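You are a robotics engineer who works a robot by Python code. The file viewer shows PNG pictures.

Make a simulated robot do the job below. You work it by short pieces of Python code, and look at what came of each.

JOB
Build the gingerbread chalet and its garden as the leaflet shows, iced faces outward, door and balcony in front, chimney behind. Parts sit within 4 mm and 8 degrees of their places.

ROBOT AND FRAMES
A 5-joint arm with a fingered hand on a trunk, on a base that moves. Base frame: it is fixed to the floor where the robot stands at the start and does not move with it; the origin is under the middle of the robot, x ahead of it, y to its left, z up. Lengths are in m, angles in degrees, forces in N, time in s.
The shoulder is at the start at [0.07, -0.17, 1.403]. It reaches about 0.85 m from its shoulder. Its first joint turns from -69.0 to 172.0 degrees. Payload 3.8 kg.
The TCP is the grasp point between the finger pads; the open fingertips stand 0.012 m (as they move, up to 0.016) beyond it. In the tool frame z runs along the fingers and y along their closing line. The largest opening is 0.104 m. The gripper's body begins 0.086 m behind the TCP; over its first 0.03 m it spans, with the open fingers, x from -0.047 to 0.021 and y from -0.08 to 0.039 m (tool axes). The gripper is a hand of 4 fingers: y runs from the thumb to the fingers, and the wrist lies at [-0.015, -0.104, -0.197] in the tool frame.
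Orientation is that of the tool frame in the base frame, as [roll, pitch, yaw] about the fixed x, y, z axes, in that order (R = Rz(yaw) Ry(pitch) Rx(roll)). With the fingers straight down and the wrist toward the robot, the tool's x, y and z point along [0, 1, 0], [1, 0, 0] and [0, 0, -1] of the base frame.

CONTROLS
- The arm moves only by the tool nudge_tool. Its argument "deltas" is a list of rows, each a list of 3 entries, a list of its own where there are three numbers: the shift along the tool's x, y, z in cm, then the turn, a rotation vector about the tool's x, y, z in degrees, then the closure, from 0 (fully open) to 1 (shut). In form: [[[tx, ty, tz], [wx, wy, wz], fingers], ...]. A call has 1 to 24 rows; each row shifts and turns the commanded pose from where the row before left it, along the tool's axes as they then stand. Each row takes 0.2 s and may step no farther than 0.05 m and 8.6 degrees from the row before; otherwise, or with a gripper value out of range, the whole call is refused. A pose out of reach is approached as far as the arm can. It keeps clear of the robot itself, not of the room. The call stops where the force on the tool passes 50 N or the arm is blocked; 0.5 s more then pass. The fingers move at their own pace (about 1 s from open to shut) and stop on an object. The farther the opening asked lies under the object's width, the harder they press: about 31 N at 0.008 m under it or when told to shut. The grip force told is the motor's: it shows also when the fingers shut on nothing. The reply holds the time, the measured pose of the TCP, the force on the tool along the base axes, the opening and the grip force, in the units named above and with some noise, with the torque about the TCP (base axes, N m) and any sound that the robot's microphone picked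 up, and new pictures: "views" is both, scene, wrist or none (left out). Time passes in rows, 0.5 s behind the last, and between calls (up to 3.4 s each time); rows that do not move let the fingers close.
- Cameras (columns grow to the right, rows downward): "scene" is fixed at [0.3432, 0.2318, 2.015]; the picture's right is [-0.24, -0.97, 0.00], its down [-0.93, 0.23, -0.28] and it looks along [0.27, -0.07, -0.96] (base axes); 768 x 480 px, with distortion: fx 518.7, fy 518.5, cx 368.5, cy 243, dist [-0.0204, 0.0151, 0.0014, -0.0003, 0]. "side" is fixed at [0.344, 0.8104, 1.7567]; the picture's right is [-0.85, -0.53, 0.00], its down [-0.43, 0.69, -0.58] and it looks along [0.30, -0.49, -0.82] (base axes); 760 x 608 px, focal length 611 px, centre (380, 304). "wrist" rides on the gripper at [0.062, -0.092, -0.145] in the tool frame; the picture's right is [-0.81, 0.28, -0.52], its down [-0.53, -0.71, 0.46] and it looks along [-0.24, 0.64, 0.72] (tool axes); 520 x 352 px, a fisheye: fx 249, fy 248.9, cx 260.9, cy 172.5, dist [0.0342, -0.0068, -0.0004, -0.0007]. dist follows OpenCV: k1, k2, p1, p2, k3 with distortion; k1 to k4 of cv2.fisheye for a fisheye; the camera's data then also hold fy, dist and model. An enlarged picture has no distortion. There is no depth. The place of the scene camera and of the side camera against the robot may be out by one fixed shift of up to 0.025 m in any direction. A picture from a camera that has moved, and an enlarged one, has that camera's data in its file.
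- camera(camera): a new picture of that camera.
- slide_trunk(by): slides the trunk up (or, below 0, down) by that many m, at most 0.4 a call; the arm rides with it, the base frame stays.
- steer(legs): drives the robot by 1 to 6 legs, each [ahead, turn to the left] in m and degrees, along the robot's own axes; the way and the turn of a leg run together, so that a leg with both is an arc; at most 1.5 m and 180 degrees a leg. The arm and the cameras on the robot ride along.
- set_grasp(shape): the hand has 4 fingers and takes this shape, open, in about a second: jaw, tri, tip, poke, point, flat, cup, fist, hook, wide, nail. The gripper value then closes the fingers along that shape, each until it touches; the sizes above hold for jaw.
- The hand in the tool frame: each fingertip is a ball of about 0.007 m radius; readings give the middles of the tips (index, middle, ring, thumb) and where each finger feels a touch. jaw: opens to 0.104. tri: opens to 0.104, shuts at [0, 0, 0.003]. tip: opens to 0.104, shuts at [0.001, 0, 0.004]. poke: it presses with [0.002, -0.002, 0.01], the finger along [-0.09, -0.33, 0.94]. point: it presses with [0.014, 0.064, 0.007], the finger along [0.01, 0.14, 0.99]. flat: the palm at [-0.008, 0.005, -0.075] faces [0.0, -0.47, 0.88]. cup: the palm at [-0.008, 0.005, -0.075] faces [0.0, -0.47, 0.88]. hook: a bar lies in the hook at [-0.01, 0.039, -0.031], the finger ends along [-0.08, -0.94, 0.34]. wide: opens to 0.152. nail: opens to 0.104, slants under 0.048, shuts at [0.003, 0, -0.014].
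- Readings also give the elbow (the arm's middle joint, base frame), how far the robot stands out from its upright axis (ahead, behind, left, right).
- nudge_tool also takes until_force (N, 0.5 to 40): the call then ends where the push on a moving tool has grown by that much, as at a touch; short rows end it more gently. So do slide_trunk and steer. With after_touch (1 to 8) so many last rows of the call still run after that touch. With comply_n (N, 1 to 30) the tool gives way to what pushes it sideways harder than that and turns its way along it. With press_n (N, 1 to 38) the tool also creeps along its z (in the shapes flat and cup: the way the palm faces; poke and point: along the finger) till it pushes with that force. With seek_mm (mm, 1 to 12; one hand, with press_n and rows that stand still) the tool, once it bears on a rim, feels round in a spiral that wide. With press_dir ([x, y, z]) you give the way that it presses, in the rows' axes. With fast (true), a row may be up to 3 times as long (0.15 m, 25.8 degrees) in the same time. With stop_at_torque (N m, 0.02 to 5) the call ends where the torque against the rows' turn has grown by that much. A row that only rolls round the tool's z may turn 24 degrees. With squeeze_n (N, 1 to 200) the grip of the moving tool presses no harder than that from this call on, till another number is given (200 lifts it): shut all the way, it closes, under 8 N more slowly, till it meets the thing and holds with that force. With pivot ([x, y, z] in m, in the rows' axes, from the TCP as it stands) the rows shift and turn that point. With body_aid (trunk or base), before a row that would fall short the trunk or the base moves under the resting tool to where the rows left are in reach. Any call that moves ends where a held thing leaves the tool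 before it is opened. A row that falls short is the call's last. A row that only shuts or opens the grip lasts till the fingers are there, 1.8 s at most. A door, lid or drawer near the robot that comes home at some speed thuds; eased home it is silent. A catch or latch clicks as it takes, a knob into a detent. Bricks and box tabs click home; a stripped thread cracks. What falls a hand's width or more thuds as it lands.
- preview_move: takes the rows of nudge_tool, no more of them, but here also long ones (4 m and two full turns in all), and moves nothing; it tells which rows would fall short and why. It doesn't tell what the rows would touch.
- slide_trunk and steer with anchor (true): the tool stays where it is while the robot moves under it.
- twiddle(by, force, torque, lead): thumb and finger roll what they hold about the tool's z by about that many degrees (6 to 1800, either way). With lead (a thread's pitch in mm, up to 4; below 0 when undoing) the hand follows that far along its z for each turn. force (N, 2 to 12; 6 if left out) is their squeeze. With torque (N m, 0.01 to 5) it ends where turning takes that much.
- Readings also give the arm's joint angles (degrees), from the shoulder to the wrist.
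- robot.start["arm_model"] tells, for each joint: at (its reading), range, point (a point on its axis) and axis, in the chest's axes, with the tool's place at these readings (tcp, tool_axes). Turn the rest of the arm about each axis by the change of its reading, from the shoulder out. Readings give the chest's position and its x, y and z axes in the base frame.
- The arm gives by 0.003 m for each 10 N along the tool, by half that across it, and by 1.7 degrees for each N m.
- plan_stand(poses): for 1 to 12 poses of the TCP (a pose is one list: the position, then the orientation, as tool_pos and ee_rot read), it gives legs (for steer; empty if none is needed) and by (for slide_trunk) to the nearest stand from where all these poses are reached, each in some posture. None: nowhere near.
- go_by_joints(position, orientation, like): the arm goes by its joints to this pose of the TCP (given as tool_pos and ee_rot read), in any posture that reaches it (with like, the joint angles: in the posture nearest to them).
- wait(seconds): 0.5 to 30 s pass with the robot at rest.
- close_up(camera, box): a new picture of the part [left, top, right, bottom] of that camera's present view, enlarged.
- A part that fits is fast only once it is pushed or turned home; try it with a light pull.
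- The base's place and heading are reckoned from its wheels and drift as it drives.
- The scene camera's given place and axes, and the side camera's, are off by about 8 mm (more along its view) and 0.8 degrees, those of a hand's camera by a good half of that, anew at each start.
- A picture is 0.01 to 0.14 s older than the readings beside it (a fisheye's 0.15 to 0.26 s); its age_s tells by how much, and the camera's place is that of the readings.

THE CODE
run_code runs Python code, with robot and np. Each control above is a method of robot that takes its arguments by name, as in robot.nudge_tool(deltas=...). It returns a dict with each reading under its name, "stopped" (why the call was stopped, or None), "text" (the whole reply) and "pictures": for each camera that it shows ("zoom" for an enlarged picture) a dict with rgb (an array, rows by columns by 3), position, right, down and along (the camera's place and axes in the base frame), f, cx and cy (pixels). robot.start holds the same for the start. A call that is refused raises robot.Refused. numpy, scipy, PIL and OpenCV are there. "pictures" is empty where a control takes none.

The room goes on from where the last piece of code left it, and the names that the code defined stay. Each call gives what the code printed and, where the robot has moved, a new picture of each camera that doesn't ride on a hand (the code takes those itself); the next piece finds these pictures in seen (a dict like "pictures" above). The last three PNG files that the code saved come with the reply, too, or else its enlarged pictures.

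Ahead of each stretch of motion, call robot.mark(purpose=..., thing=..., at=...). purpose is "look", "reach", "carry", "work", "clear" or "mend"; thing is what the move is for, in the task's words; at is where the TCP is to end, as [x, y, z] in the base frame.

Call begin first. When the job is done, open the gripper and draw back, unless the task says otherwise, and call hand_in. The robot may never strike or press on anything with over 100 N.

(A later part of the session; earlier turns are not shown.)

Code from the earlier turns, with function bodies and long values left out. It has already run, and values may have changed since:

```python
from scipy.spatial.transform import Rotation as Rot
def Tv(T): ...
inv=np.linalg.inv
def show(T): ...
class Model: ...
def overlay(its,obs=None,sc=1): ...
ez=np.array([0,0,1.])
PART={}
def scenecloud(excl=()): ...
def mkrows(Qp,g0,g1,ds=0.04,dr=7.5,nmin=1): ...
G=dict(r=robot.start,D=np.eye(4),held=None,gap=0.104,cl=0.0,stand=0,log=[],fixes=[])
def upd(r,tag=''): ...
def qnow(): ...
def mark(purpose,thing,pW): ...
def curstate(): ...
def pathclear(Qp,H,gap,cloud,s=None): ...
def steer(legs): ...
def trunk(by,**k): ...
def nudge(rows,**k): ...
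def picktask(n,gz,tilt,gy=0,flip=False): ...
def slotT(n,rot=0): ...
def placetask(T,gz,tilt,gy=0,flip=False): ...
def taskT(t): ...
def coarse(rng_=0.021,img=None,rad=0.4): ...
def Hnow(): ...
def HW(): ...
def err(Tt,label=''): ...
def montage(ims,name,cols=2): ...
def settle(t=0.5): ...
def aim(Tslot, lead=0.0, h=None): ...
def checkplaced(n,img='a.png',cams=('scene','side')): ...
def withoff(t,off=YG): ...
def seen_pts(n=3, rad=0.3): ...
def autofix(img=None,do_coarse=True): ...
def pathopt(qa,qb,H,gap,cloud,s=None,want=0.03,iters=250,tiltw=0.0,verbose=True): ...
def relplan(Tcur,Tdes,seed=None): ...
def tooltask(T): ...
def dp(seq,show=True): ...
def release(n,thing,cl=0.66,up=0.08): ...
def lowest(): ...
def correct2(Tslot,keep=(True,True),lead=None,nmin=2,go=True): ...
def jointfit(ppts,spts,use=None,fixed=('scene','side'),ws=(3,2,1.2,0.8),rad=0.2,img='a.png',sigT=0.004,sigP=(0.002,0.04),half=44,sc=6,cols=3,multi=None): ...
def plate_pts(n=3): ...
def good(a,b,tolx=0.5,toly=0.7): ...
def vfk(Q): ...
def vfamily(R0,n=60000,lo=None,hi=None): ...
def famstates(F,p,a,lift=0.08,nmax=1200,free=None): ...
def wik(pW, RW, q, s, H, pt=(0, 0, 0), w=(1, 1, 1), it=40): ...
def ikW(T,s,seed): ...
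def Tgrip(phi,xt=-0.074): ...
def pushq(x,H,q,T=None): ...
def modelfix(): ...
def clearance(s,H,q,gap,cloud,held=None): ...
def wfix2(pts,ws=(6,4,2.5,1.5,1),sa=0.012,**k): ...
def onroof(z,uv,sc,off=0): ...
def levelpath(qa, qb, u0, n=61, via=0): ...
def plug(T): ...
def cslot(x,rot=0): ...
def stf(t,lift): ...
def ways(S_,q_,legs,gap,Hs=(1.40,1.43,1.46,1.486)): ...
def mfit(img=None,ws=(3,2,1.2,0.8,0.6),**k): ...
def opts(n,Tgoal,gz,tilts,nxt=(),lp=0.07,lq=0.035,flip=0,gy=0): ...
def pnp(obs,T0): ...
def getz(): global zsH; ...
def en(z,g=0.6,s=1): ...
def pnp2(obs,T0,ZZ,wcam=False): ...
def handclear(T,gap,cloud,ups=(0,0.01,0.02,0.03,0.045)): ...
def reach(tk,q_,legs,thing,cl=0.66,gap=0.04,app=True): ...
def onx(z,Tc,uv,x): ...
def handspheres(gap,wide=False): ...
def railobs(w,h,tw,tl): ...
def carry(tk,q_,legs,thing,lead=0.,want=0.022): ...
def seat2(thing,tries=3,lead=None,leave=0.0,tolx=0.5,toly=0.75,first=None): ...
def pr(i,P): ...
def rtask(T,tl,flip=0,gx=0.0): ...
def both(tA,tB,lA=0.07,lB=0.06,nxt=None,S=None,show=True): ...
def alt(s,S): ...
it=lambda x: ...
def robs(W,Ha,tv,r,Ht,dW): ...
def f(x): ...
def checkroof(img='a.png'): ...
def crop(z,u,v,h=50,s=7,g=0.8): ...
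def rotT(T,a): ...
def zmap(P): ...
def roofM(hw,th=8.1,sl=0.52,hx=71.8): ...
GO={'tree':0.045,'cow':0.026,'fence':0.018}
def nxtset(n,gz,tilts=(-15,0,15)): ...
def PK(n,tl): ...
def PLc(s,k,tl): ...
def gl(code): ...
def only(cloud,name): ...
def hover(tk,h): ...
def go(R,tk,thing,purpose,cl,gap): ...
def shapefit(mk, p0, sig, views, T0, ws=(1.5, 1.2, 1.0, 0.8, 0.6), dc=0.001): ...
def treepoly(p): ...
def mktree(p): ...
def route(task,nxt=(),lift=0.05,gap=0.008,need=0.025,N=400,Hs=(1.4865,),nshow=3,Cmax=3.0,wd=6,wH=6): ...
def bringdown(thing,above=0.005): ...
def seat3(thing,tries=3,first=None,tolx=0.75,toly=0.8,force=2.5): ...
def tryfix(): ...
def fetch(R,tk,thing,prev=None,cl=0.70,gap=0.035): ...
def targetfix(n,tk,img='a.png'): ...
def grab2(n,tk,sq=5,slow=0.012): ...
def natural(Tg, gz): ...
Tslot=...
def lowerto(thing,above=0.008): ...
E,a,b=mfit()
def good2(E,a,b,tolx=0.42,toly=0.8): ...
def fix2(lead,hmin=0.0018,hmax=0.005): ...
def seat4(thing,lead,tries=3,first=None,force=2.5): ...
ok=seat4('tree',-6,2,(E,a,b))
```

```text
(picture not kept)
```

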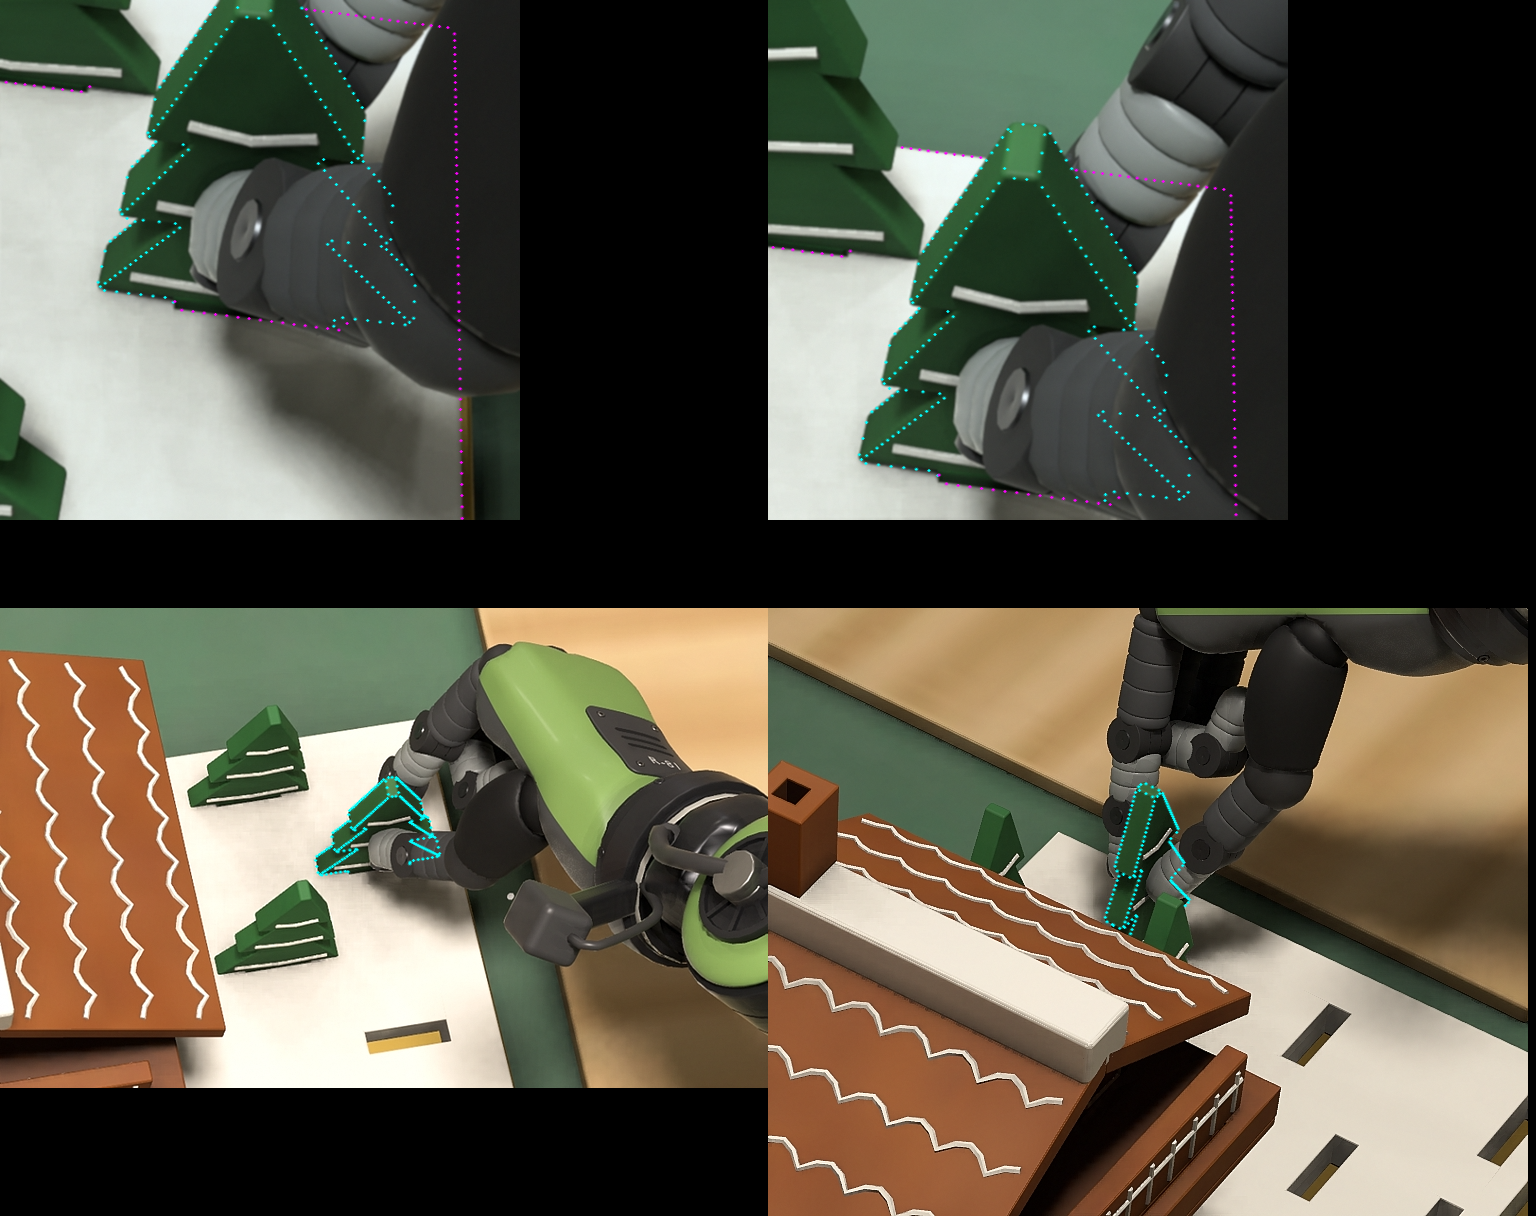

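```python
Tp_=G['Tp'].copy()
release('t3','tree',cl=0.74,up=0.2)
sh0=G['r']['shape']; G['r']['shape']='tri'; YG=0.002
sav={n_:dict(p) for n_,p in PART.items()}
for n_,s_,gz,gys,tls in [('cow1','s_cow1',0.024,(0.0,),(0,10,20,30)),('cow2','s_cow2',0.024,(0.0,),(0,10,20,30)),('f4','s_f4',0.018,(0,),(-20,0,20)),('f3','s_f3',0.018,(-0.012,0,0.012),(-30,-15,0,15,30)),('f2','s_f2',0.018,(-0.012,0,0.012),(-30,-15,0,15,30)),('f1','s_f1',0.018,(0,0.012),(-40,-30,-15,0))]:
    cl_=scenecloud((n_,)); Tg_=slotT(s_,0)
    for gy in gys:
        line=[]
        for tl in tls:
            h=handclear(taskT(withoff(placetask(Tg_,gz,tl,gy),YG)),0.012,cl_,ups=np.arange(0,0.13,0.005)); line.append('%d: %.0f %s(%d)'%(tl,h[0],h[2],h[1]))
        print(n_,gy,' | '.join(line))
    PART[n_]['T']=Tg_; PART[n_]['where']='placed'
for n_ in sav: PART[n_].update(sav[n_])
print((handspheres(0.008)[:48]*1000).round(0).astype(int).tolist())
G['r']['shape']=sh0
```

```text
t 483.5  F [0.14, -0.25, 0.52] gap 0.0296 grip 0.1 q [-51.7 102.   90.1 -19.9 161.6] H 1.272  
cow1 0.0 0: 13 roof(10) | 10: 19 t2(19) | 20: 19 t2(19) | 30: 20 t2(19)
cow2 0.0 0: 18 t3(19) | 10: 18 t3(19) | 20: 18 t3(19) | 30: 19 t3(19)
f4 0 -20: 21 cow1(6) | 0: 26 cow2(19) | 20: 24 cow2(19)
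f3 -0.012 -30: -2 cow1(17) | -15: -2 cow1(17) | 0: -2 cow1(17) | 15: -4 cow1(18) | 30: -5 cow1(18)
f3 0 -30: -2 cow1(18) | -15: -2 cow1(17) | 0: -2 cow1(17) | 15: -5 cow1(18) | 30: -7 cow1(18)
f3 0.012 -30: -7 cow1(18) | -15: -7 cow1(18) | 0: -3 cow1(18) | 15: -5 cow1(18) | 30: -7 cow1(18)
f2 -0.012 -30: -8 ceil(19) | -15: -7 ceil(19) | 0: -7 ceil(19) | 15: -1 ceil(18) | 30: -3 cow1(19)
f2 0 -30: -7 ceil(19) | -15: -7 ceil(19) | 0: -7 ceil(19) | 15: -8 ceil(19) | 30: -6 ceil(19)
f2 0.012 -30: -7 ceil(19) | -15: -7 ceil(19) | 0: -7 ceil(19) | 15: -7 ceil(19) | 30: -7 ceil(19)
f1 0 -40: -4 ceil(18) | -30: -6 ceil(18) | -15: -7 ceil(19) | 0: -7 ceil(19)
f1 0.012 -40: 4 ceil(17) | -30: 2 ceil(17) | -15: -3 ceil(18) | 0: -7 ceil(19)
[[6, 6, 4, 7], [6, 8, -1, 7], [5, 9, -5, 8], [5, 11, -10, 8], [5, 11, -10, 8], [6, 13, -18, 8], [6, 15, -27, 9], [7, 17, -35, 9], [7, 17, -35, 9], [8, 19, -51, 10], [9, 20, -67, 11], [10, 22, -83, 12], [-11, 6, 4, 7], [-11, 12, 1, 7], [-11, 19, -2, 8], [-11, 25, -6, 8], [-11, 25, -6, 8], [-11, 30, -14, 8], [-11, 35, -22, 9], [-11, 39, -30, 9], [-11, 39, -30, 9], [-11, 34, -48, 10], [-11, 29, -67, 11], [-11, 24, -85, 12], [-25, -7, -54, 7], [-25, -6, -49, 7], [-26, -4, -43, 8], [-26, -3, -38, 8], [-26, -3, -38, 8], [-27, 6, -36, 8], [-27, 15, -33, 9], [-28, 24, -31, 9], [-28, 24, -31, 9], [-30, 26, -47, 10], [-31, 27, -62, 10], [-33, 29, -78, 11], [0, -14, 3, 8], [0, -17, -4, 8], [0, -21, -10, 9], [0, -24, -17, 10], [0, -24, -17, 10], [0, -28, -28, 11], [0, -31, -39, 12], [0, -34, -50, 13], [0, -34, -50, 13], [1, -31, -62, 15], [3, -29, -73, 16], [4, -27, -85, 18]]
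at 484 s; pictures: scene, side
```

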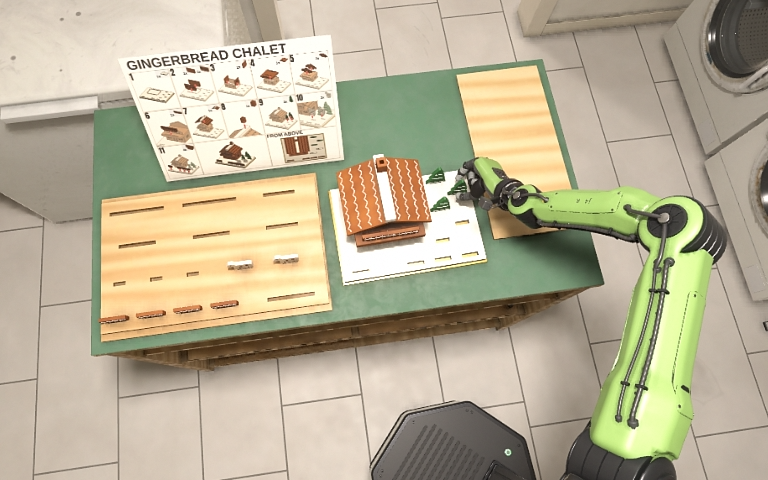

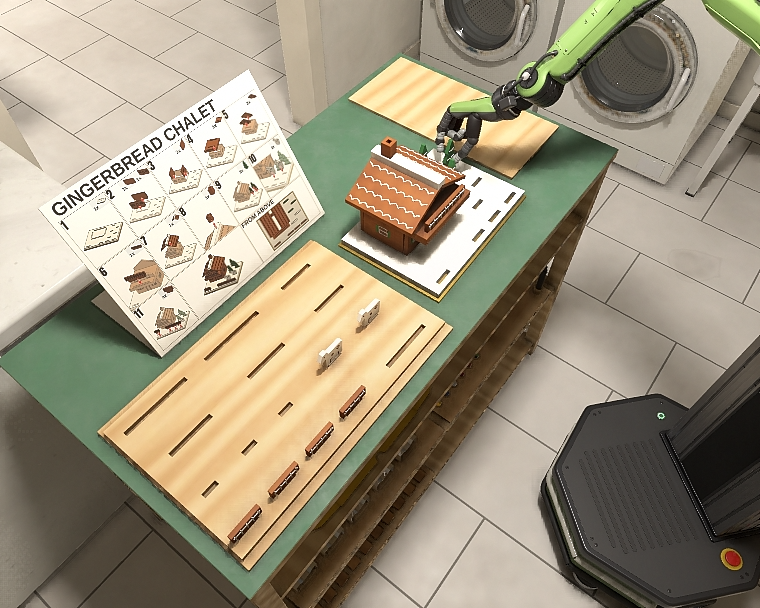

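```python
PART['t3']['T']=Tslot.copy(); ST={}; GO['cow']=0.026
for order in (('cow1','cow2'),('cow2','cow1')):
  for tl in (15,22,30,38):
    sq=[curstate()]
    for n_,s_ in zip(order,('s_cow1','s_cow2')): sq+=[PK(n_,tl),PLc(s_,'cow',tl)]
    sq+=[PK('f4',20)]
    t,i=dp(sq,False); print(order,tl,'%.1f'%t,[ (A['S'][k].round(2).tolist(),round(A['H'][k],2)) for A,k in zip(sq[1:],i[1:])])
```

```text
('cow1', 'cow2') 15 29.1 [([0.15, 0.25, 76.0], np.float64(1.39)), ([0.04, 0.08, 40.0], np.float64(1.32)), ([0.14, 0.22, 64.0], np.float64(1.37)), ([-0.01, -0.07, 60.0], np.float64(1.37)), ([0.09, 0.23, 84.0], np.float64(1.37))]
('cow1', 'cow2') 22 28.4 [([0.1, 0.35, 56.0], np.float64(1.3)), ([0.06, 0.32, 20.0], np.float64(1.3)), ([0.06, 0.32, 44.0], np.float64(1.28)), ([0.06, 0.32, 40.0], np.float64(1.38)), ([0.06, 0.32, 68.0], np.float64(1.36))]
('cow1', 'cow2') 30 29.6 [([0.08, 0.14, 80.0], np.float64(1.38)), ([0.05, -0.34, 84.0], np.float64(1.37)), ([0.09, -0.02, 84.0], np.float64(1.38)), ([0.08, -0.41, 84.0], np.float64(1.38)), ([0.11, 0.19, 88.0], np.float64(1.37))]
('cow1', 'cow2') 38 28.5 [([0.1, 0.1, 76.0], np.float64(1.31)), ([0.07, -0.5, 96.0], np.float64(1.35)), ([0.04, -0.16, 96.0], np.float64(1.39)), ([0.09, -0.53, 96.0], np.float64(1.34)), ([0.09, 0.23, 84.0], np.float64(1.37))]
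('cow2', 'cow1') 15 30.9 [([0.14, 0.22, 64.0], np.float64(1.37)), ([0.04, 0.08, 40.0], np.float64(1.32)), ([0.15, 0.25, 76.0], np.float64(1.39)), ([0.04, 0.05, 44.0], np.float64(1.35)), ([0.09, 0.23, 84.0], np.float64(1.37))]
('cow2', 'cow1') 22 29.9 [([0.06, 0.32, 44.0], np.float64(1.28)), ([0.06, 0.32, 20.0], np.float64(1.3)), ([0.1, 0.35, 56.0], np.float64(1.3)), ([-0.01, 0.18, 36.0], np.float64(1.31)), ([0.09, 0.32, 68.0], np.float64(1.33))]
('cow2', 'cow1') 30 31.5 [([-0.01, 0.21, 60.0], np.float64(1.29)), ([-0.08, 0.12, 40.0], np.float64(1.27)), ([0.06, 0.29, 60.0], np.float64(1.29)), ([0.06, 0.29, 32.0], np.float64(1.34)), ([0.06, 0.29, 72.0], np.float64(1.37))]
('cow2', 'cow1') 38 29.0 [([0.04, -0.16, 100.0], np.float64(1.39)), ([0.05, -0.4, 84.0], np.float64(1.33)), ([0.06, -0.01, 92.0], np.float64(1.37)), ([0.09, -0.53, 96.0], np.float64(1.34)), ([0.09, 0.23, 84.0], np.float64(1.37))]
at 484 s; pictures: none, as the robot has not moved
```

```python
for tl in (15,22,30):
    for n_,s_ in (('cow1','s_cow1'),('cow2','s_cow1'),('cow2','s_cow2')):
        print(tl,n_,s_); o_=both(withoff(picktask(n_,0.026,tl),YG),withoff(placetask(slotT(s_,0),0.026,tl),YG),0.09,0.05)
G['r']['shape']='tri'
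n='cow1'; sname='s_cow1'
for tl in (22,30):
    tk=withoff(picktask(n,GO['cow'],tl,gy=0.002),YG); print(tl)
    RR=route(tk,[PLc(sname,'cow',tl),PK('cow2',tl),PLc('s_cow2','cow',tl)],lift=0.08,gap=0.06,N=400,Hs=(1.46,1.4865))
G['r']['shape']=sh0
```

```text
15 cow1 s_cow1
  both 16.3 [ 0.147  0.522 24.   ] [-57. 128. 128. -47. 161.] 1.248 0.8 [-49.  74.  46.  38. 106.] 1.341 3.3 [[0.0, 32.05], [0.5305, 0.0], [0.0, -50.29]]
15 cow2 s_cow1
  both 13.3 [ 0.107  0.435 28.   ] [-56. 117. 121. -42. 153.] 1.27 0.5 [-48.  72.  59.  22. 106.] 1.382 1.8 [[0.0, 33.96], [0.437, 0.0], [0.0, -48.2]]
15 cow2 s_cow2
  both 14.7 [ 0.134  0.402 32.   ] [-57. 114. 128. -51. 153.] 1.274 1.0 [-47.  68.  47.  31. 105.] 1.384 2.6 [[0.0, 29.26], [0.4126, 0.0], [0.0, -39.5]]
22 cow1 s_cow1
  both 15.0 [ 0.104  0.405 44.   ] [-55. 107. 123. -50. 160.] 1.272 0.4 [-39.  53.  26.  46. 103.] 1.434 3.1 [[0.0, 33.39], [0.4073, 0.0], [0.0, -31.63]]
22 cow2 s_cow1
  both 13.2 [ 0.035  0.322 44.   ] [-56. 109. 111. -38. 162.] 1.279 0.4 [-41.  59.  47.  26. 109.] 1.429 2.4 [[0.0, 41.92], [0.313, 0.0], [0.0, -40.16]]
22 cow2 s_cow2
  both 13.7 [ 0.098  0.346 36.   ] [-54. 115. 124. -46. 161.] 1.252 0.3 [-44.  66.  46.  33. 110.] 1.385 2.6 [[0.0, 31.97], [0.348, 0.0], [0.0, -38.21]]
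30 cow1 s_cow1
  both 15.7 [ 0.068  0.349 48.   ] [-50. 104. 119. -44. 163.] 1.246 1.0 [-35.  52.  21.  52. 108.] 1.428 3.4 [[0.0, 36.9], [0.3442, 0.0], [0.0, -31.14]]
30 cow2 s_cow1
  both 14.0 [ 0.032  0.293 44.   ] [-48. 104. 113. -36. 160.] 1.245 0.8 [-38.  58.  45.  32. 111.] 1.424 2.6 [[0.0, 41.95], [0.283, 0.0], [0.0, -40.19]]
30 cow2 s_cow2
  both 14.4 [ 0.059  0.259 48.   ] [-48. 100. 119. -44. 159.] 1.254 0.9 [-36.  56.  31.  42. 112.] 1.421 3.2 [[0.0, 35.22], [0.2546, 0.0], [0.0, -29.46]]
22
  24.5 (best 24.5) arm first H 1.46 [ 0.098  0.346 56.   ] [-57.  98. 120. -53. 161.] Hp 1.301 C 0.8 det 0.13 [[0.0, 50.18], [0.3539, -36.42]] 0.043 hand-roof 0.112 hand-roof
  24.5 (best 24.5) arm first H 1.46 [ 0.128  0.343 56.   ] [-56.  96. 126. -60. 159.] Hp 1.293 C 1.3 det 0.15 [[0.0, 40.6], [0.3575, -26.84]] 0.071 hand-roof 0.113 hand-roof
  24.6 (best 24.5) arm first H 1.46 [ 0.071  0.379 52.   ] [-56. 100. 115. -46. 159.] Hp 1.300 C 0.6 det 0.10 [[0.0, 37.28], [0.3741, 0.0], [0.0, -27.52]] 0.029 hand-roof 0.108 hand-roof
30
  24.7 (best 24.5) drive first H 1.46 [ 0.076  0.137 80.   ] [-27.  54.  95. -50. 130.] Hp 1.384 C 2.0 det 0.22 [[0.1477, 35.79]] 0.045 hand-chim 0.060 hand-cow1
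  24.9 (best 24.5) drive first H 1.46 [ 0.102  0.104 84.   ] [-29.  55. 100. -57. 135.] Hp 1.372 C 1.5 det 0.23 [[0.1359, 1.94], [0.0, 39.82]] 0.045 hand-chim 0.071 hand-cow1
  24.9 (best 24.5) drive first H 1.46 [ 0.075  0.14  79.74 ] [-27.  54.  95. -50. 130.] Hp 1.384 C 2.1 det 0.22 [[0.15, 37.5]] 0.045 hand-chim 0.060 hand-cow1
at 484 s; pictures: none, as the robot has not moved
```

```python
tilt_=30; R=RR[0]; tk=withoff(picktask(n,GO['cow'],tilt_,gy=0.002),YG)
def fetch(R,tk,thing,prev=None,cl=0.70,gap=0.035,shape=None):
    if abs(R['H']-Hnow())>0.003: trunk(R['H']-Hnow())
    if prev: checkplaced(prev,'b.png')
    mark('reach',thing,tk['p'])
    if R['mode']=='arm':
        if shape: upd(robot.set_grasp(shape=shape)); G['cl']=0
        go(R,tk,thing,'reach',cl,gap); settle(); autofix()
    else:
        if R['legs']: steer(R['legs']); tryfix()
        else: autofix(None,False)
        if shape:
            sh=G['r']['shape']; G['r']['shape']=shape; pc=pathclear(np.array([qnow()]),HW(),0.104,scenecloud()); G['r']['shape']=sh; print(pc); assert pc[0]>0.02
            upd(robot.set_grasp(shape=shape)); G['cl']=0; gap=0.07
        q1,dz=relplan(G['Tt'],taskT(tk),R['q']); cloud=scenecloud()
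        Qp=pathopt(qnow(),q1,HW(),gap,cloud,want=0.022); assert pathclear(Qp,HW(),gap,cloud)[0]>0.015
        r=nudge(mkrows(Qp,G['cl'],cl)); assert not r['stopped']; settle(); autofix()
fetch(R,tk,'cow','t3',cl=0.68,shape='tri')
E=targetfix(n,tk)
```

```text
t 486.2  F [0.0, 0.2, 0.3] gap 0.0296 grip 0.1 q [-51.8 102.1  90.1 -19.9 161.7] H 1.460  
  edges sc:140 0.11 si:123 0.07
  PLACED t3 p [0.2 0.6 0.5] mm rpy [-0.16 -0.44 -0.32] sd [0.17 0.2  0.27] [0.2  0.19 0.4 ]
 t 488.9  F [0.3, 0.1, 0.2] gap 0.0296 grip 0.1 q [-51.7 102.   90.1 -19.9 161.6] H 1.460  
 stand [ 0.0736  0.1342 78.2607]
  coarse 3.3 1.0 -0.3 score 21.8 next 18.8 n 136
  wfix n 347 med 0.10 x [-0.3 -0.7 -1.1] [-0.01  0.03 -0.07] sd [0.58 0.56 0.88]
(np.float64(0.172), 'hand-cow1')
  path via [0. 0. 0. 0. 0. 0. 0. 0. 0. 0.] pen 0.000 (np.float64(0.06), 'hand-cow1')
 t 492.3  F [-0.4, -0.3, 0.2] gap 0.0356 grip 0.1 q [-22.8  50.6  94.3 -50.4 123.5] H 1.460  
 t 492.8  F [-0.12, 0.28, -0.22] gap 0.0336 grip 0.1 q [-22.9  50.6  94.3 -50.3 123.6] H 1.460  
  coarse -0.3 -2.3 0.0 score 21.9 next 18.0 n 190
  wfix n 208 med 0.04 x [-0.   0.6  0.2] [ 0.   -0.03  0.01] sd [0.23 0.27 0.74]
  wfix n 243 med 0.06 x [-0.1  0.2  0.1] [-0.03 -0.1   0.01] sd [0.22 0.18 0.4 ]
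  off [ 0.2 -1.1 73.3]
at 493 s; pictures: scene, side, b.png, a.png
```

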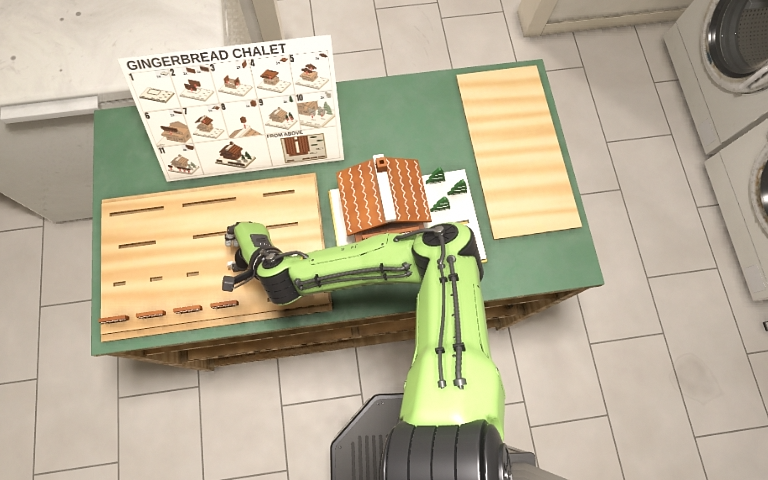

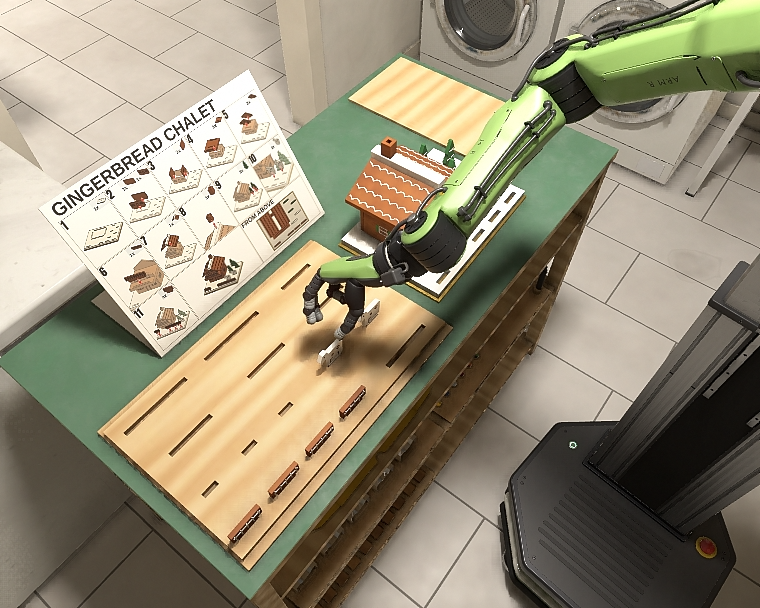

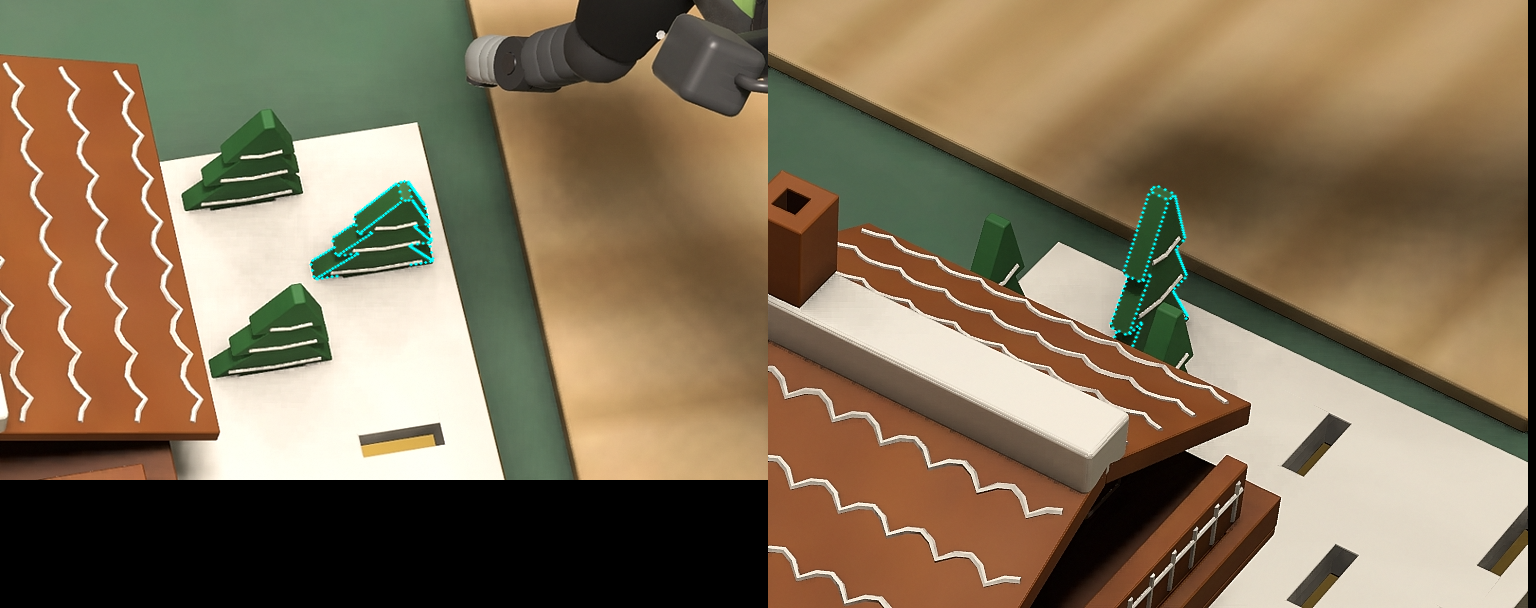

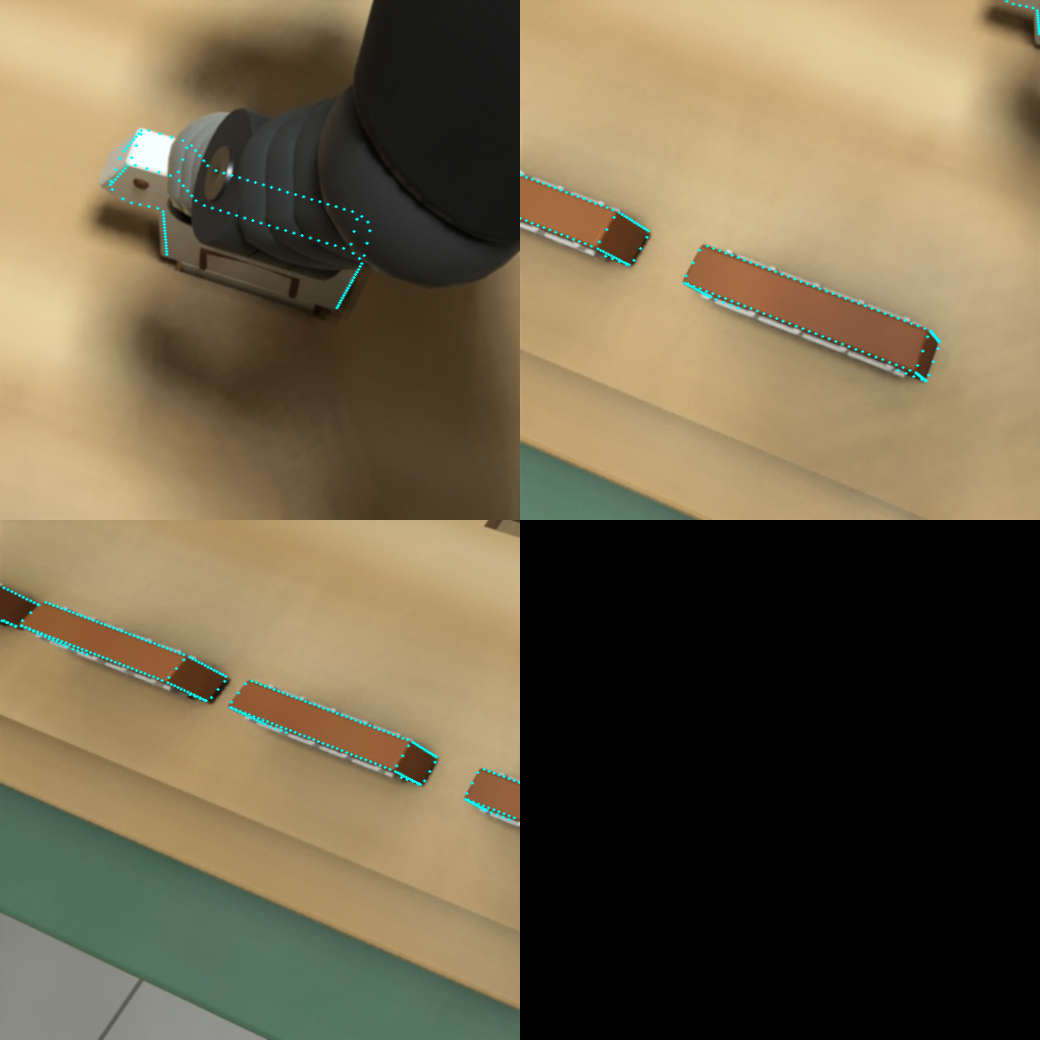

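```python
ok=grab2(n,tk,7); print(ok,G['r']['touch'])
if ok:
    Tslot=slotT(sname,0); tkp=tooltask(aim(Tslot,0)@inv(G['held'][1]))
    RR=route(tkp,[PK('cow2',tilt_),PLc('s_cow2','cow',tilt_)],N=1200,Hs=(1.45,1.4865))
```

```text
t 494.2  F [-0.6, -0.6, 0.7] gap 0.0336 grip 0.0 q [-22.8  50.5  94.2 -50.4 123.4] H 1.386  
 t 496.3  F [-0.12, 0.18, 0.12] gap 0.0045 grip 7.2 q [-22.8  50.5  94.2 -50.3 123.4] H 1.386 [5.6, 3.7, None, -3.1] 
  tips [[0.0089, 0.0098, 0.0047], [-0.0081, 0.0089, 0.0037], [-0.0248, -0.0062, -0.061], [0.0006, -0.0089, 0.0029]]
True [[0.0091, 0.0056, 0.0038], [-0.0083, 0.0037, 0.0026], None, [-0.0001, -0.0031, 0.0034]]
  19.6 (best 17.1) arm first H 1.45 [ 0.011 -0.188 64.   ] [-51.  93. 112. -46. 162.] Hp 1.286 C 1.3 det 0.12 [[-0.331, 0.0], [0.0, -14.85]] 0.053 hand-roof 0.053 part-table
  19.6 (best 17.1) arm first H 1.4865 [-0.032 -0.142 60.4  ] [-49.  91. 103. -35. 157.] Hp 1.290 C 1.3 det 0.12 [[-0.3, -17.5]] 0.038 part-roof 0.074 part-cow2
  19.6 (best 17.1) arm first H 1.4865 [-0.031 -0.159 62.9  ] [-49.  89. 103. -36. 157.] Hp 1.296 C 1.4 det 0.10 [[-0.315, -15.0]] 0.031 part-roof 0.074 part-cow2
at 496 s; pictures: scene, side
```

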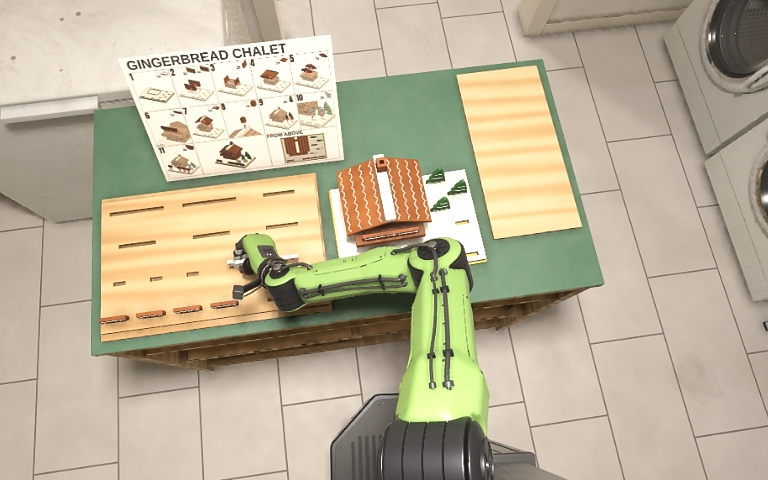

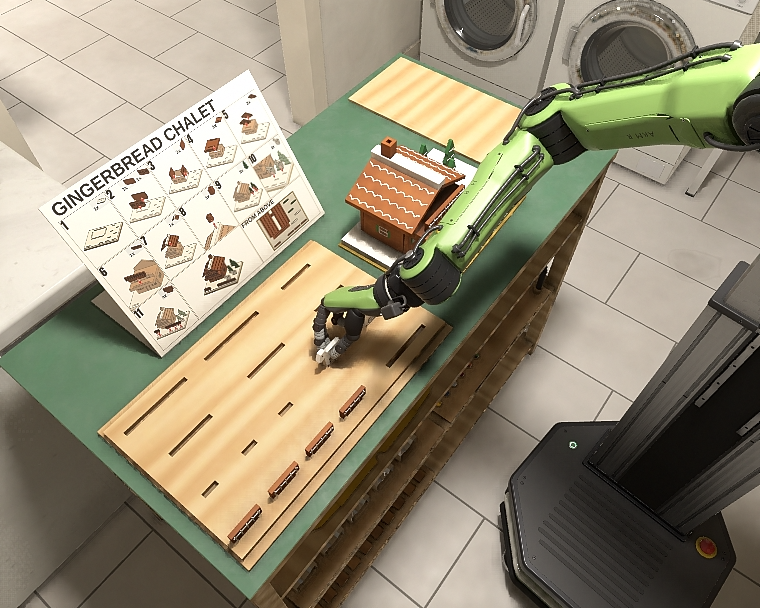

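```python
R=RR[1]; go(R,tkp,'cow','carry',1.0,0.008); settle()
coarse(); USE=None; WP=[(0,0.012,0.02),(0,0,0.0)]
jointfit(WP,plate_pts(2)+seen_pts(2),ws=(4,3,2,1.2,0.8),img='a.png',rad=0.35,sigP=(0.002,0.06)); err(Tslot); print(G['r']['fingertips'],G['held'][0].col)
```

```text
t 498.0  F [0.6, -0.3, -0.2] gap 0.0045 grip 6.7 q [-22.8  50.5  94.2 -50.3 123.4] H 1.487 [4.8, 4.2, None, -3.0] 
(np.float64(0.075), 'part-cow2')
 t 500.0  F [-0.8, 0.0, -0.7] gap 0.0045 grip 6.8 q [-48.4  90.9 103.7 -35.8 157.3] H 1.487 [4.7, 5.0, None, -2.5] 
(np.float64(0.04), 'part-roof', 0.421)
 t 502.1  F [-0.3, 0.4, -0.9] gap 0.0045 grip 6.8 q [-48.4  90.8 103.6 -35.7 157.1] H 1.487 [4.6, 4.4, None, -2.9] 
 stand [-0.0314 -0.1362 60.508 ]
 t 502.7  F [-0.05, 0.01, -0.1] gap 0.0045 grip 6.8 q [-48.4  90.8 103.6 -35.7 157.2] H 1.487 [4.8, 5.5, None, -2.7] 
  coarse 0.0 -6.7 0.0 score 19.4 next 15.8 n 789
  edges wrH:112 0.13 scH:111 0.31 siH:128 0.21 wr:1633 0.17
  inl 0.49 dtool [0.5 1.9 0.2] dgrip [ 2.3  1.7 -2.3] [ 0.4  4.  -0.1] sd [0.1  0.11 0.18] [0.22 0.17 0.23]
  in tool p [-13.4   0.   25. ] mm rpy [150.5   -3.46  92.44]
  ERR  p [  2.5   2.6 196.3] mm rpy [ 0.51  3.83 -0.26] | tab ends [  1.79  17.69 184.5 ] [  1.63 -12.31 184.24]
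[[0.0089, 0.0098, 0.0047], [-0.0093, 0.0089, 0.004], [-0.0248, -0.0041, -0.0665], [0.0, -0.009, 0.0032]] white
at 503 s; pictures: scene, side, a.png
```

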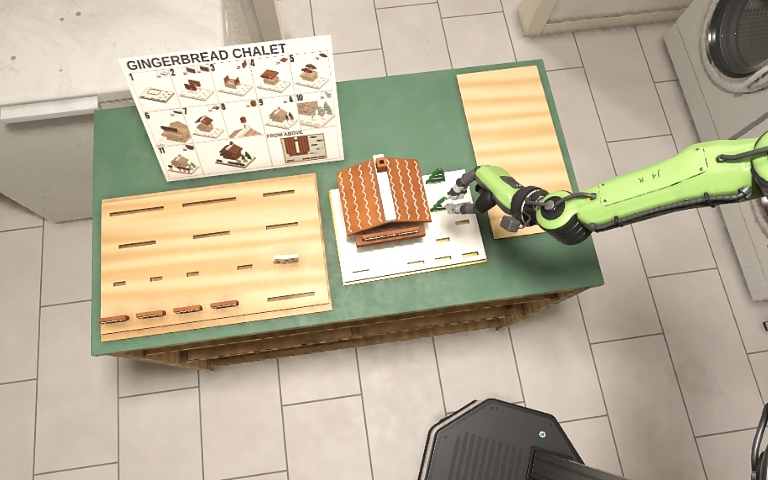

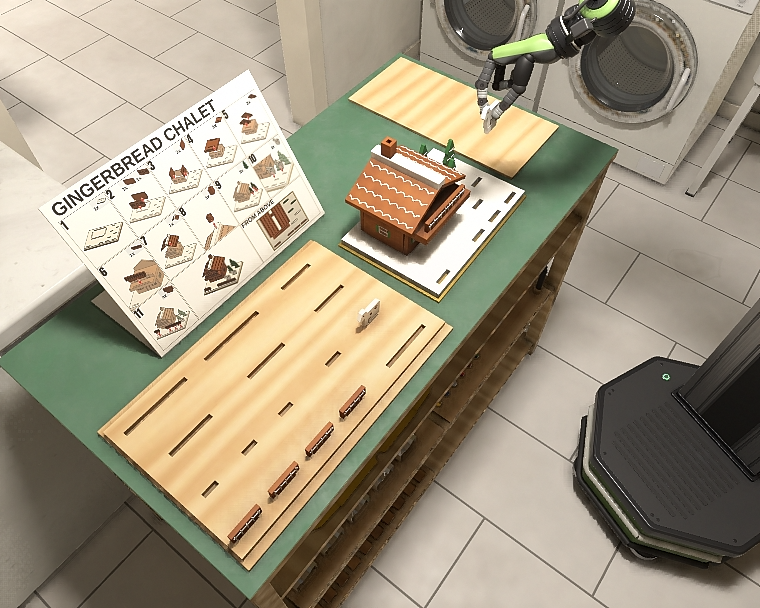

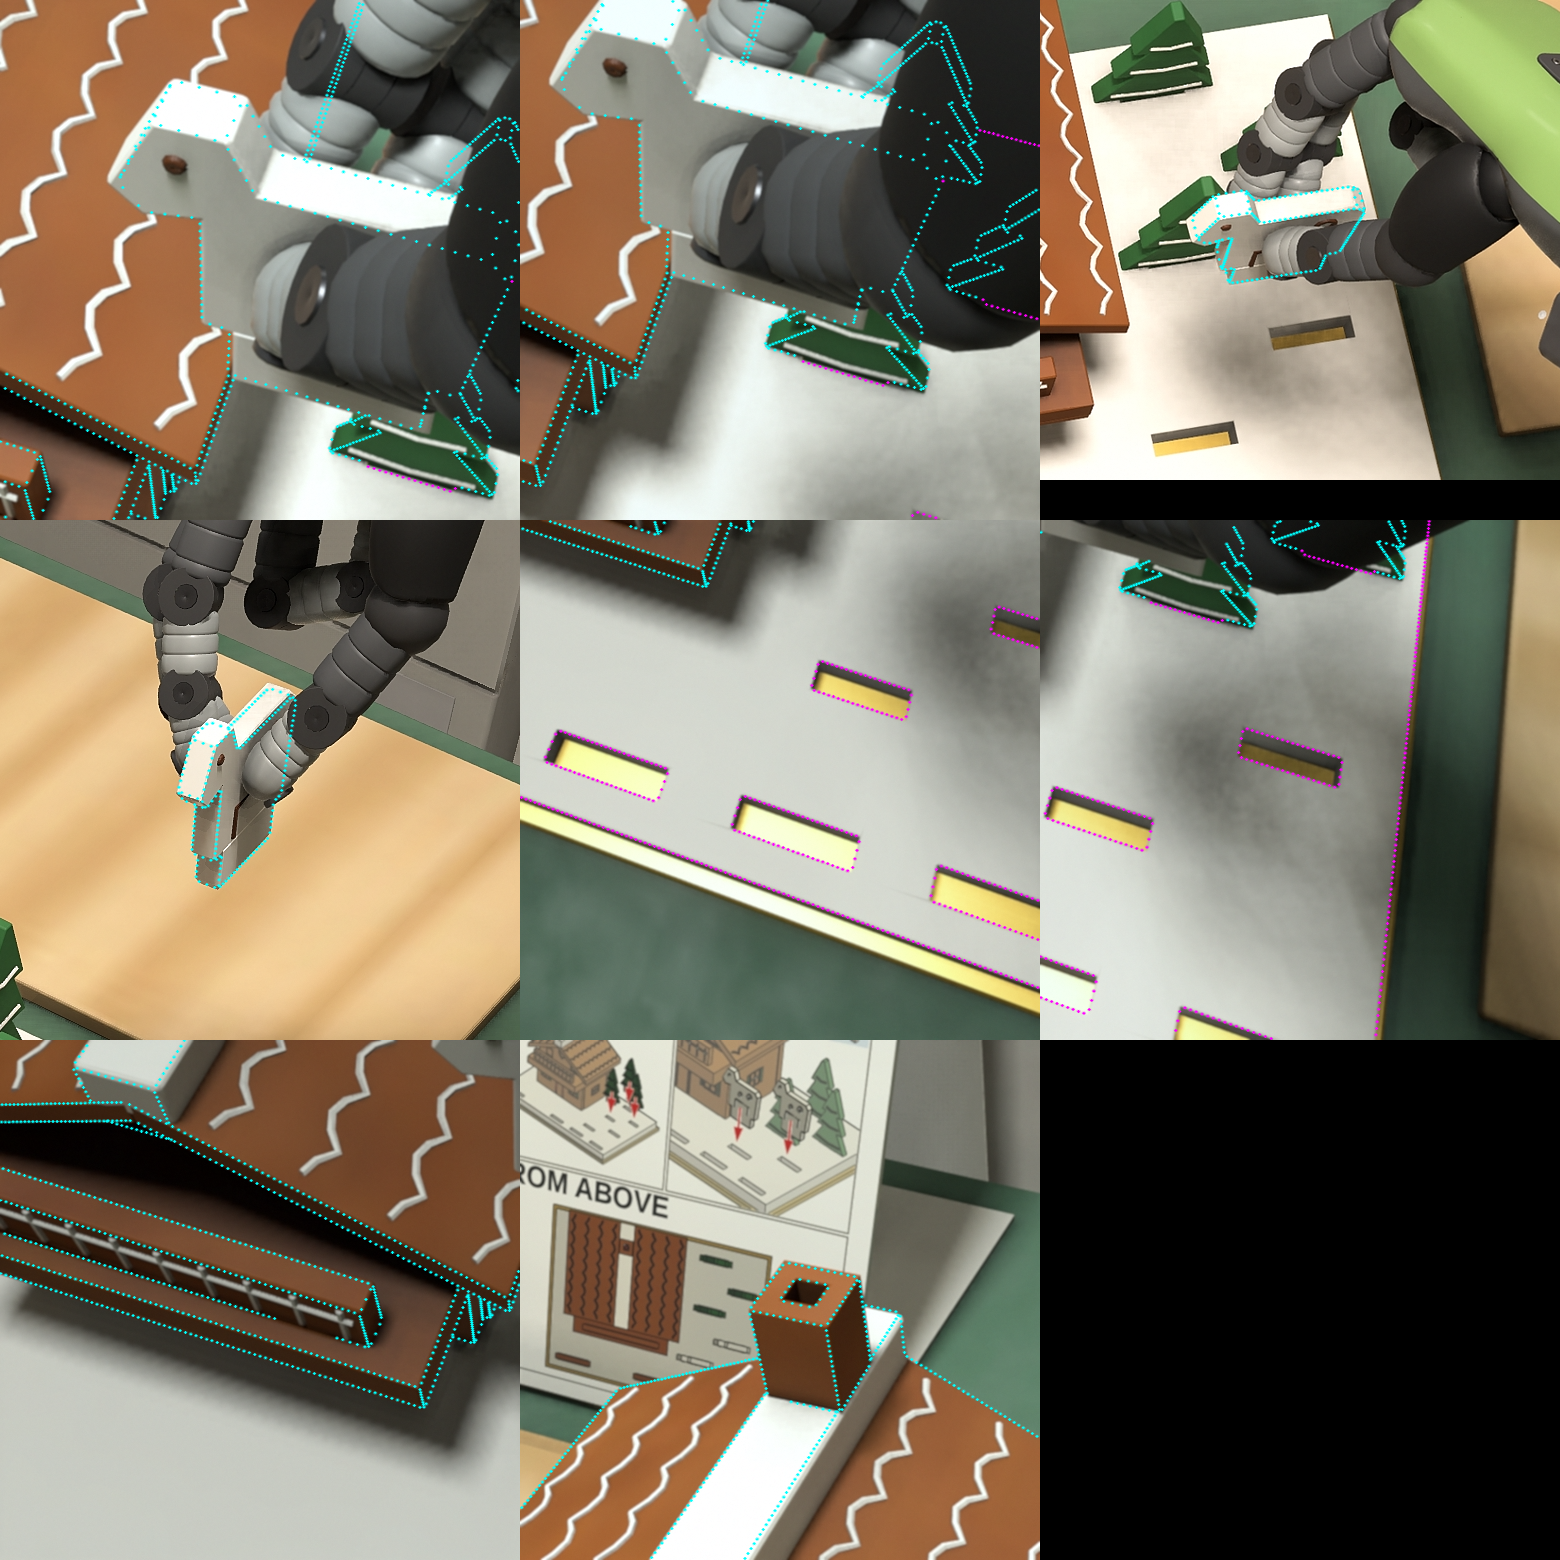

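```python
def cowtop(p):
    return [(p[0],0.2),(p[1],0.2)]+[(p[2+2*i],p[3+2*i]) for i in range(8)]
def mkcow(p):
    top=cowtop(p); t,tl,th=p[18:21]; poly=[top[0],(-t,0.2),(-t,-tl),(t,-tl),(t,0.2)]+top[1:]
    M=Model('white').prism(poly,th); M.tw=30; M.tl=tl; return M
views=[(z,Tc,oc) for z,Tc,M,T,oc in G['its'] if M is G['held'][0]]
p0=[-19,19,19.5,25,27.5,23,31,28,26,42,16.5,42,12,33,-18.5,33,-21.5,29.5,14.9,13.2,7.6]
pC,Tp2=shapefit(mkcow,p0,np.array([1.0]*18+[0.15,0.3,0.1]),views,G['Tp'],ws=(2,1.5,1.2,1.0,0.8,0.6),dc=0.002); print(show(inv(Tslot)@Tp2))
```

```text
p [-18.25  19.43  18.97  25.47  27.2   23.2   31.15  27.34  24.72  42.21  14.79  42.24  11.77  33.14 -19.09  33.23 -22.96  29.36  14.88  13.16   7.69] dpose [-0.38  0.74  1.99] [-2.15 -0.92 -0.09] dcam [0.72 1.65 3.02] med 0.11607880387941452
p [  2.3   3.3 198.4] mm rpy [-1.65  2.91 -0.34]
at 503 s; pictures: a.png
```

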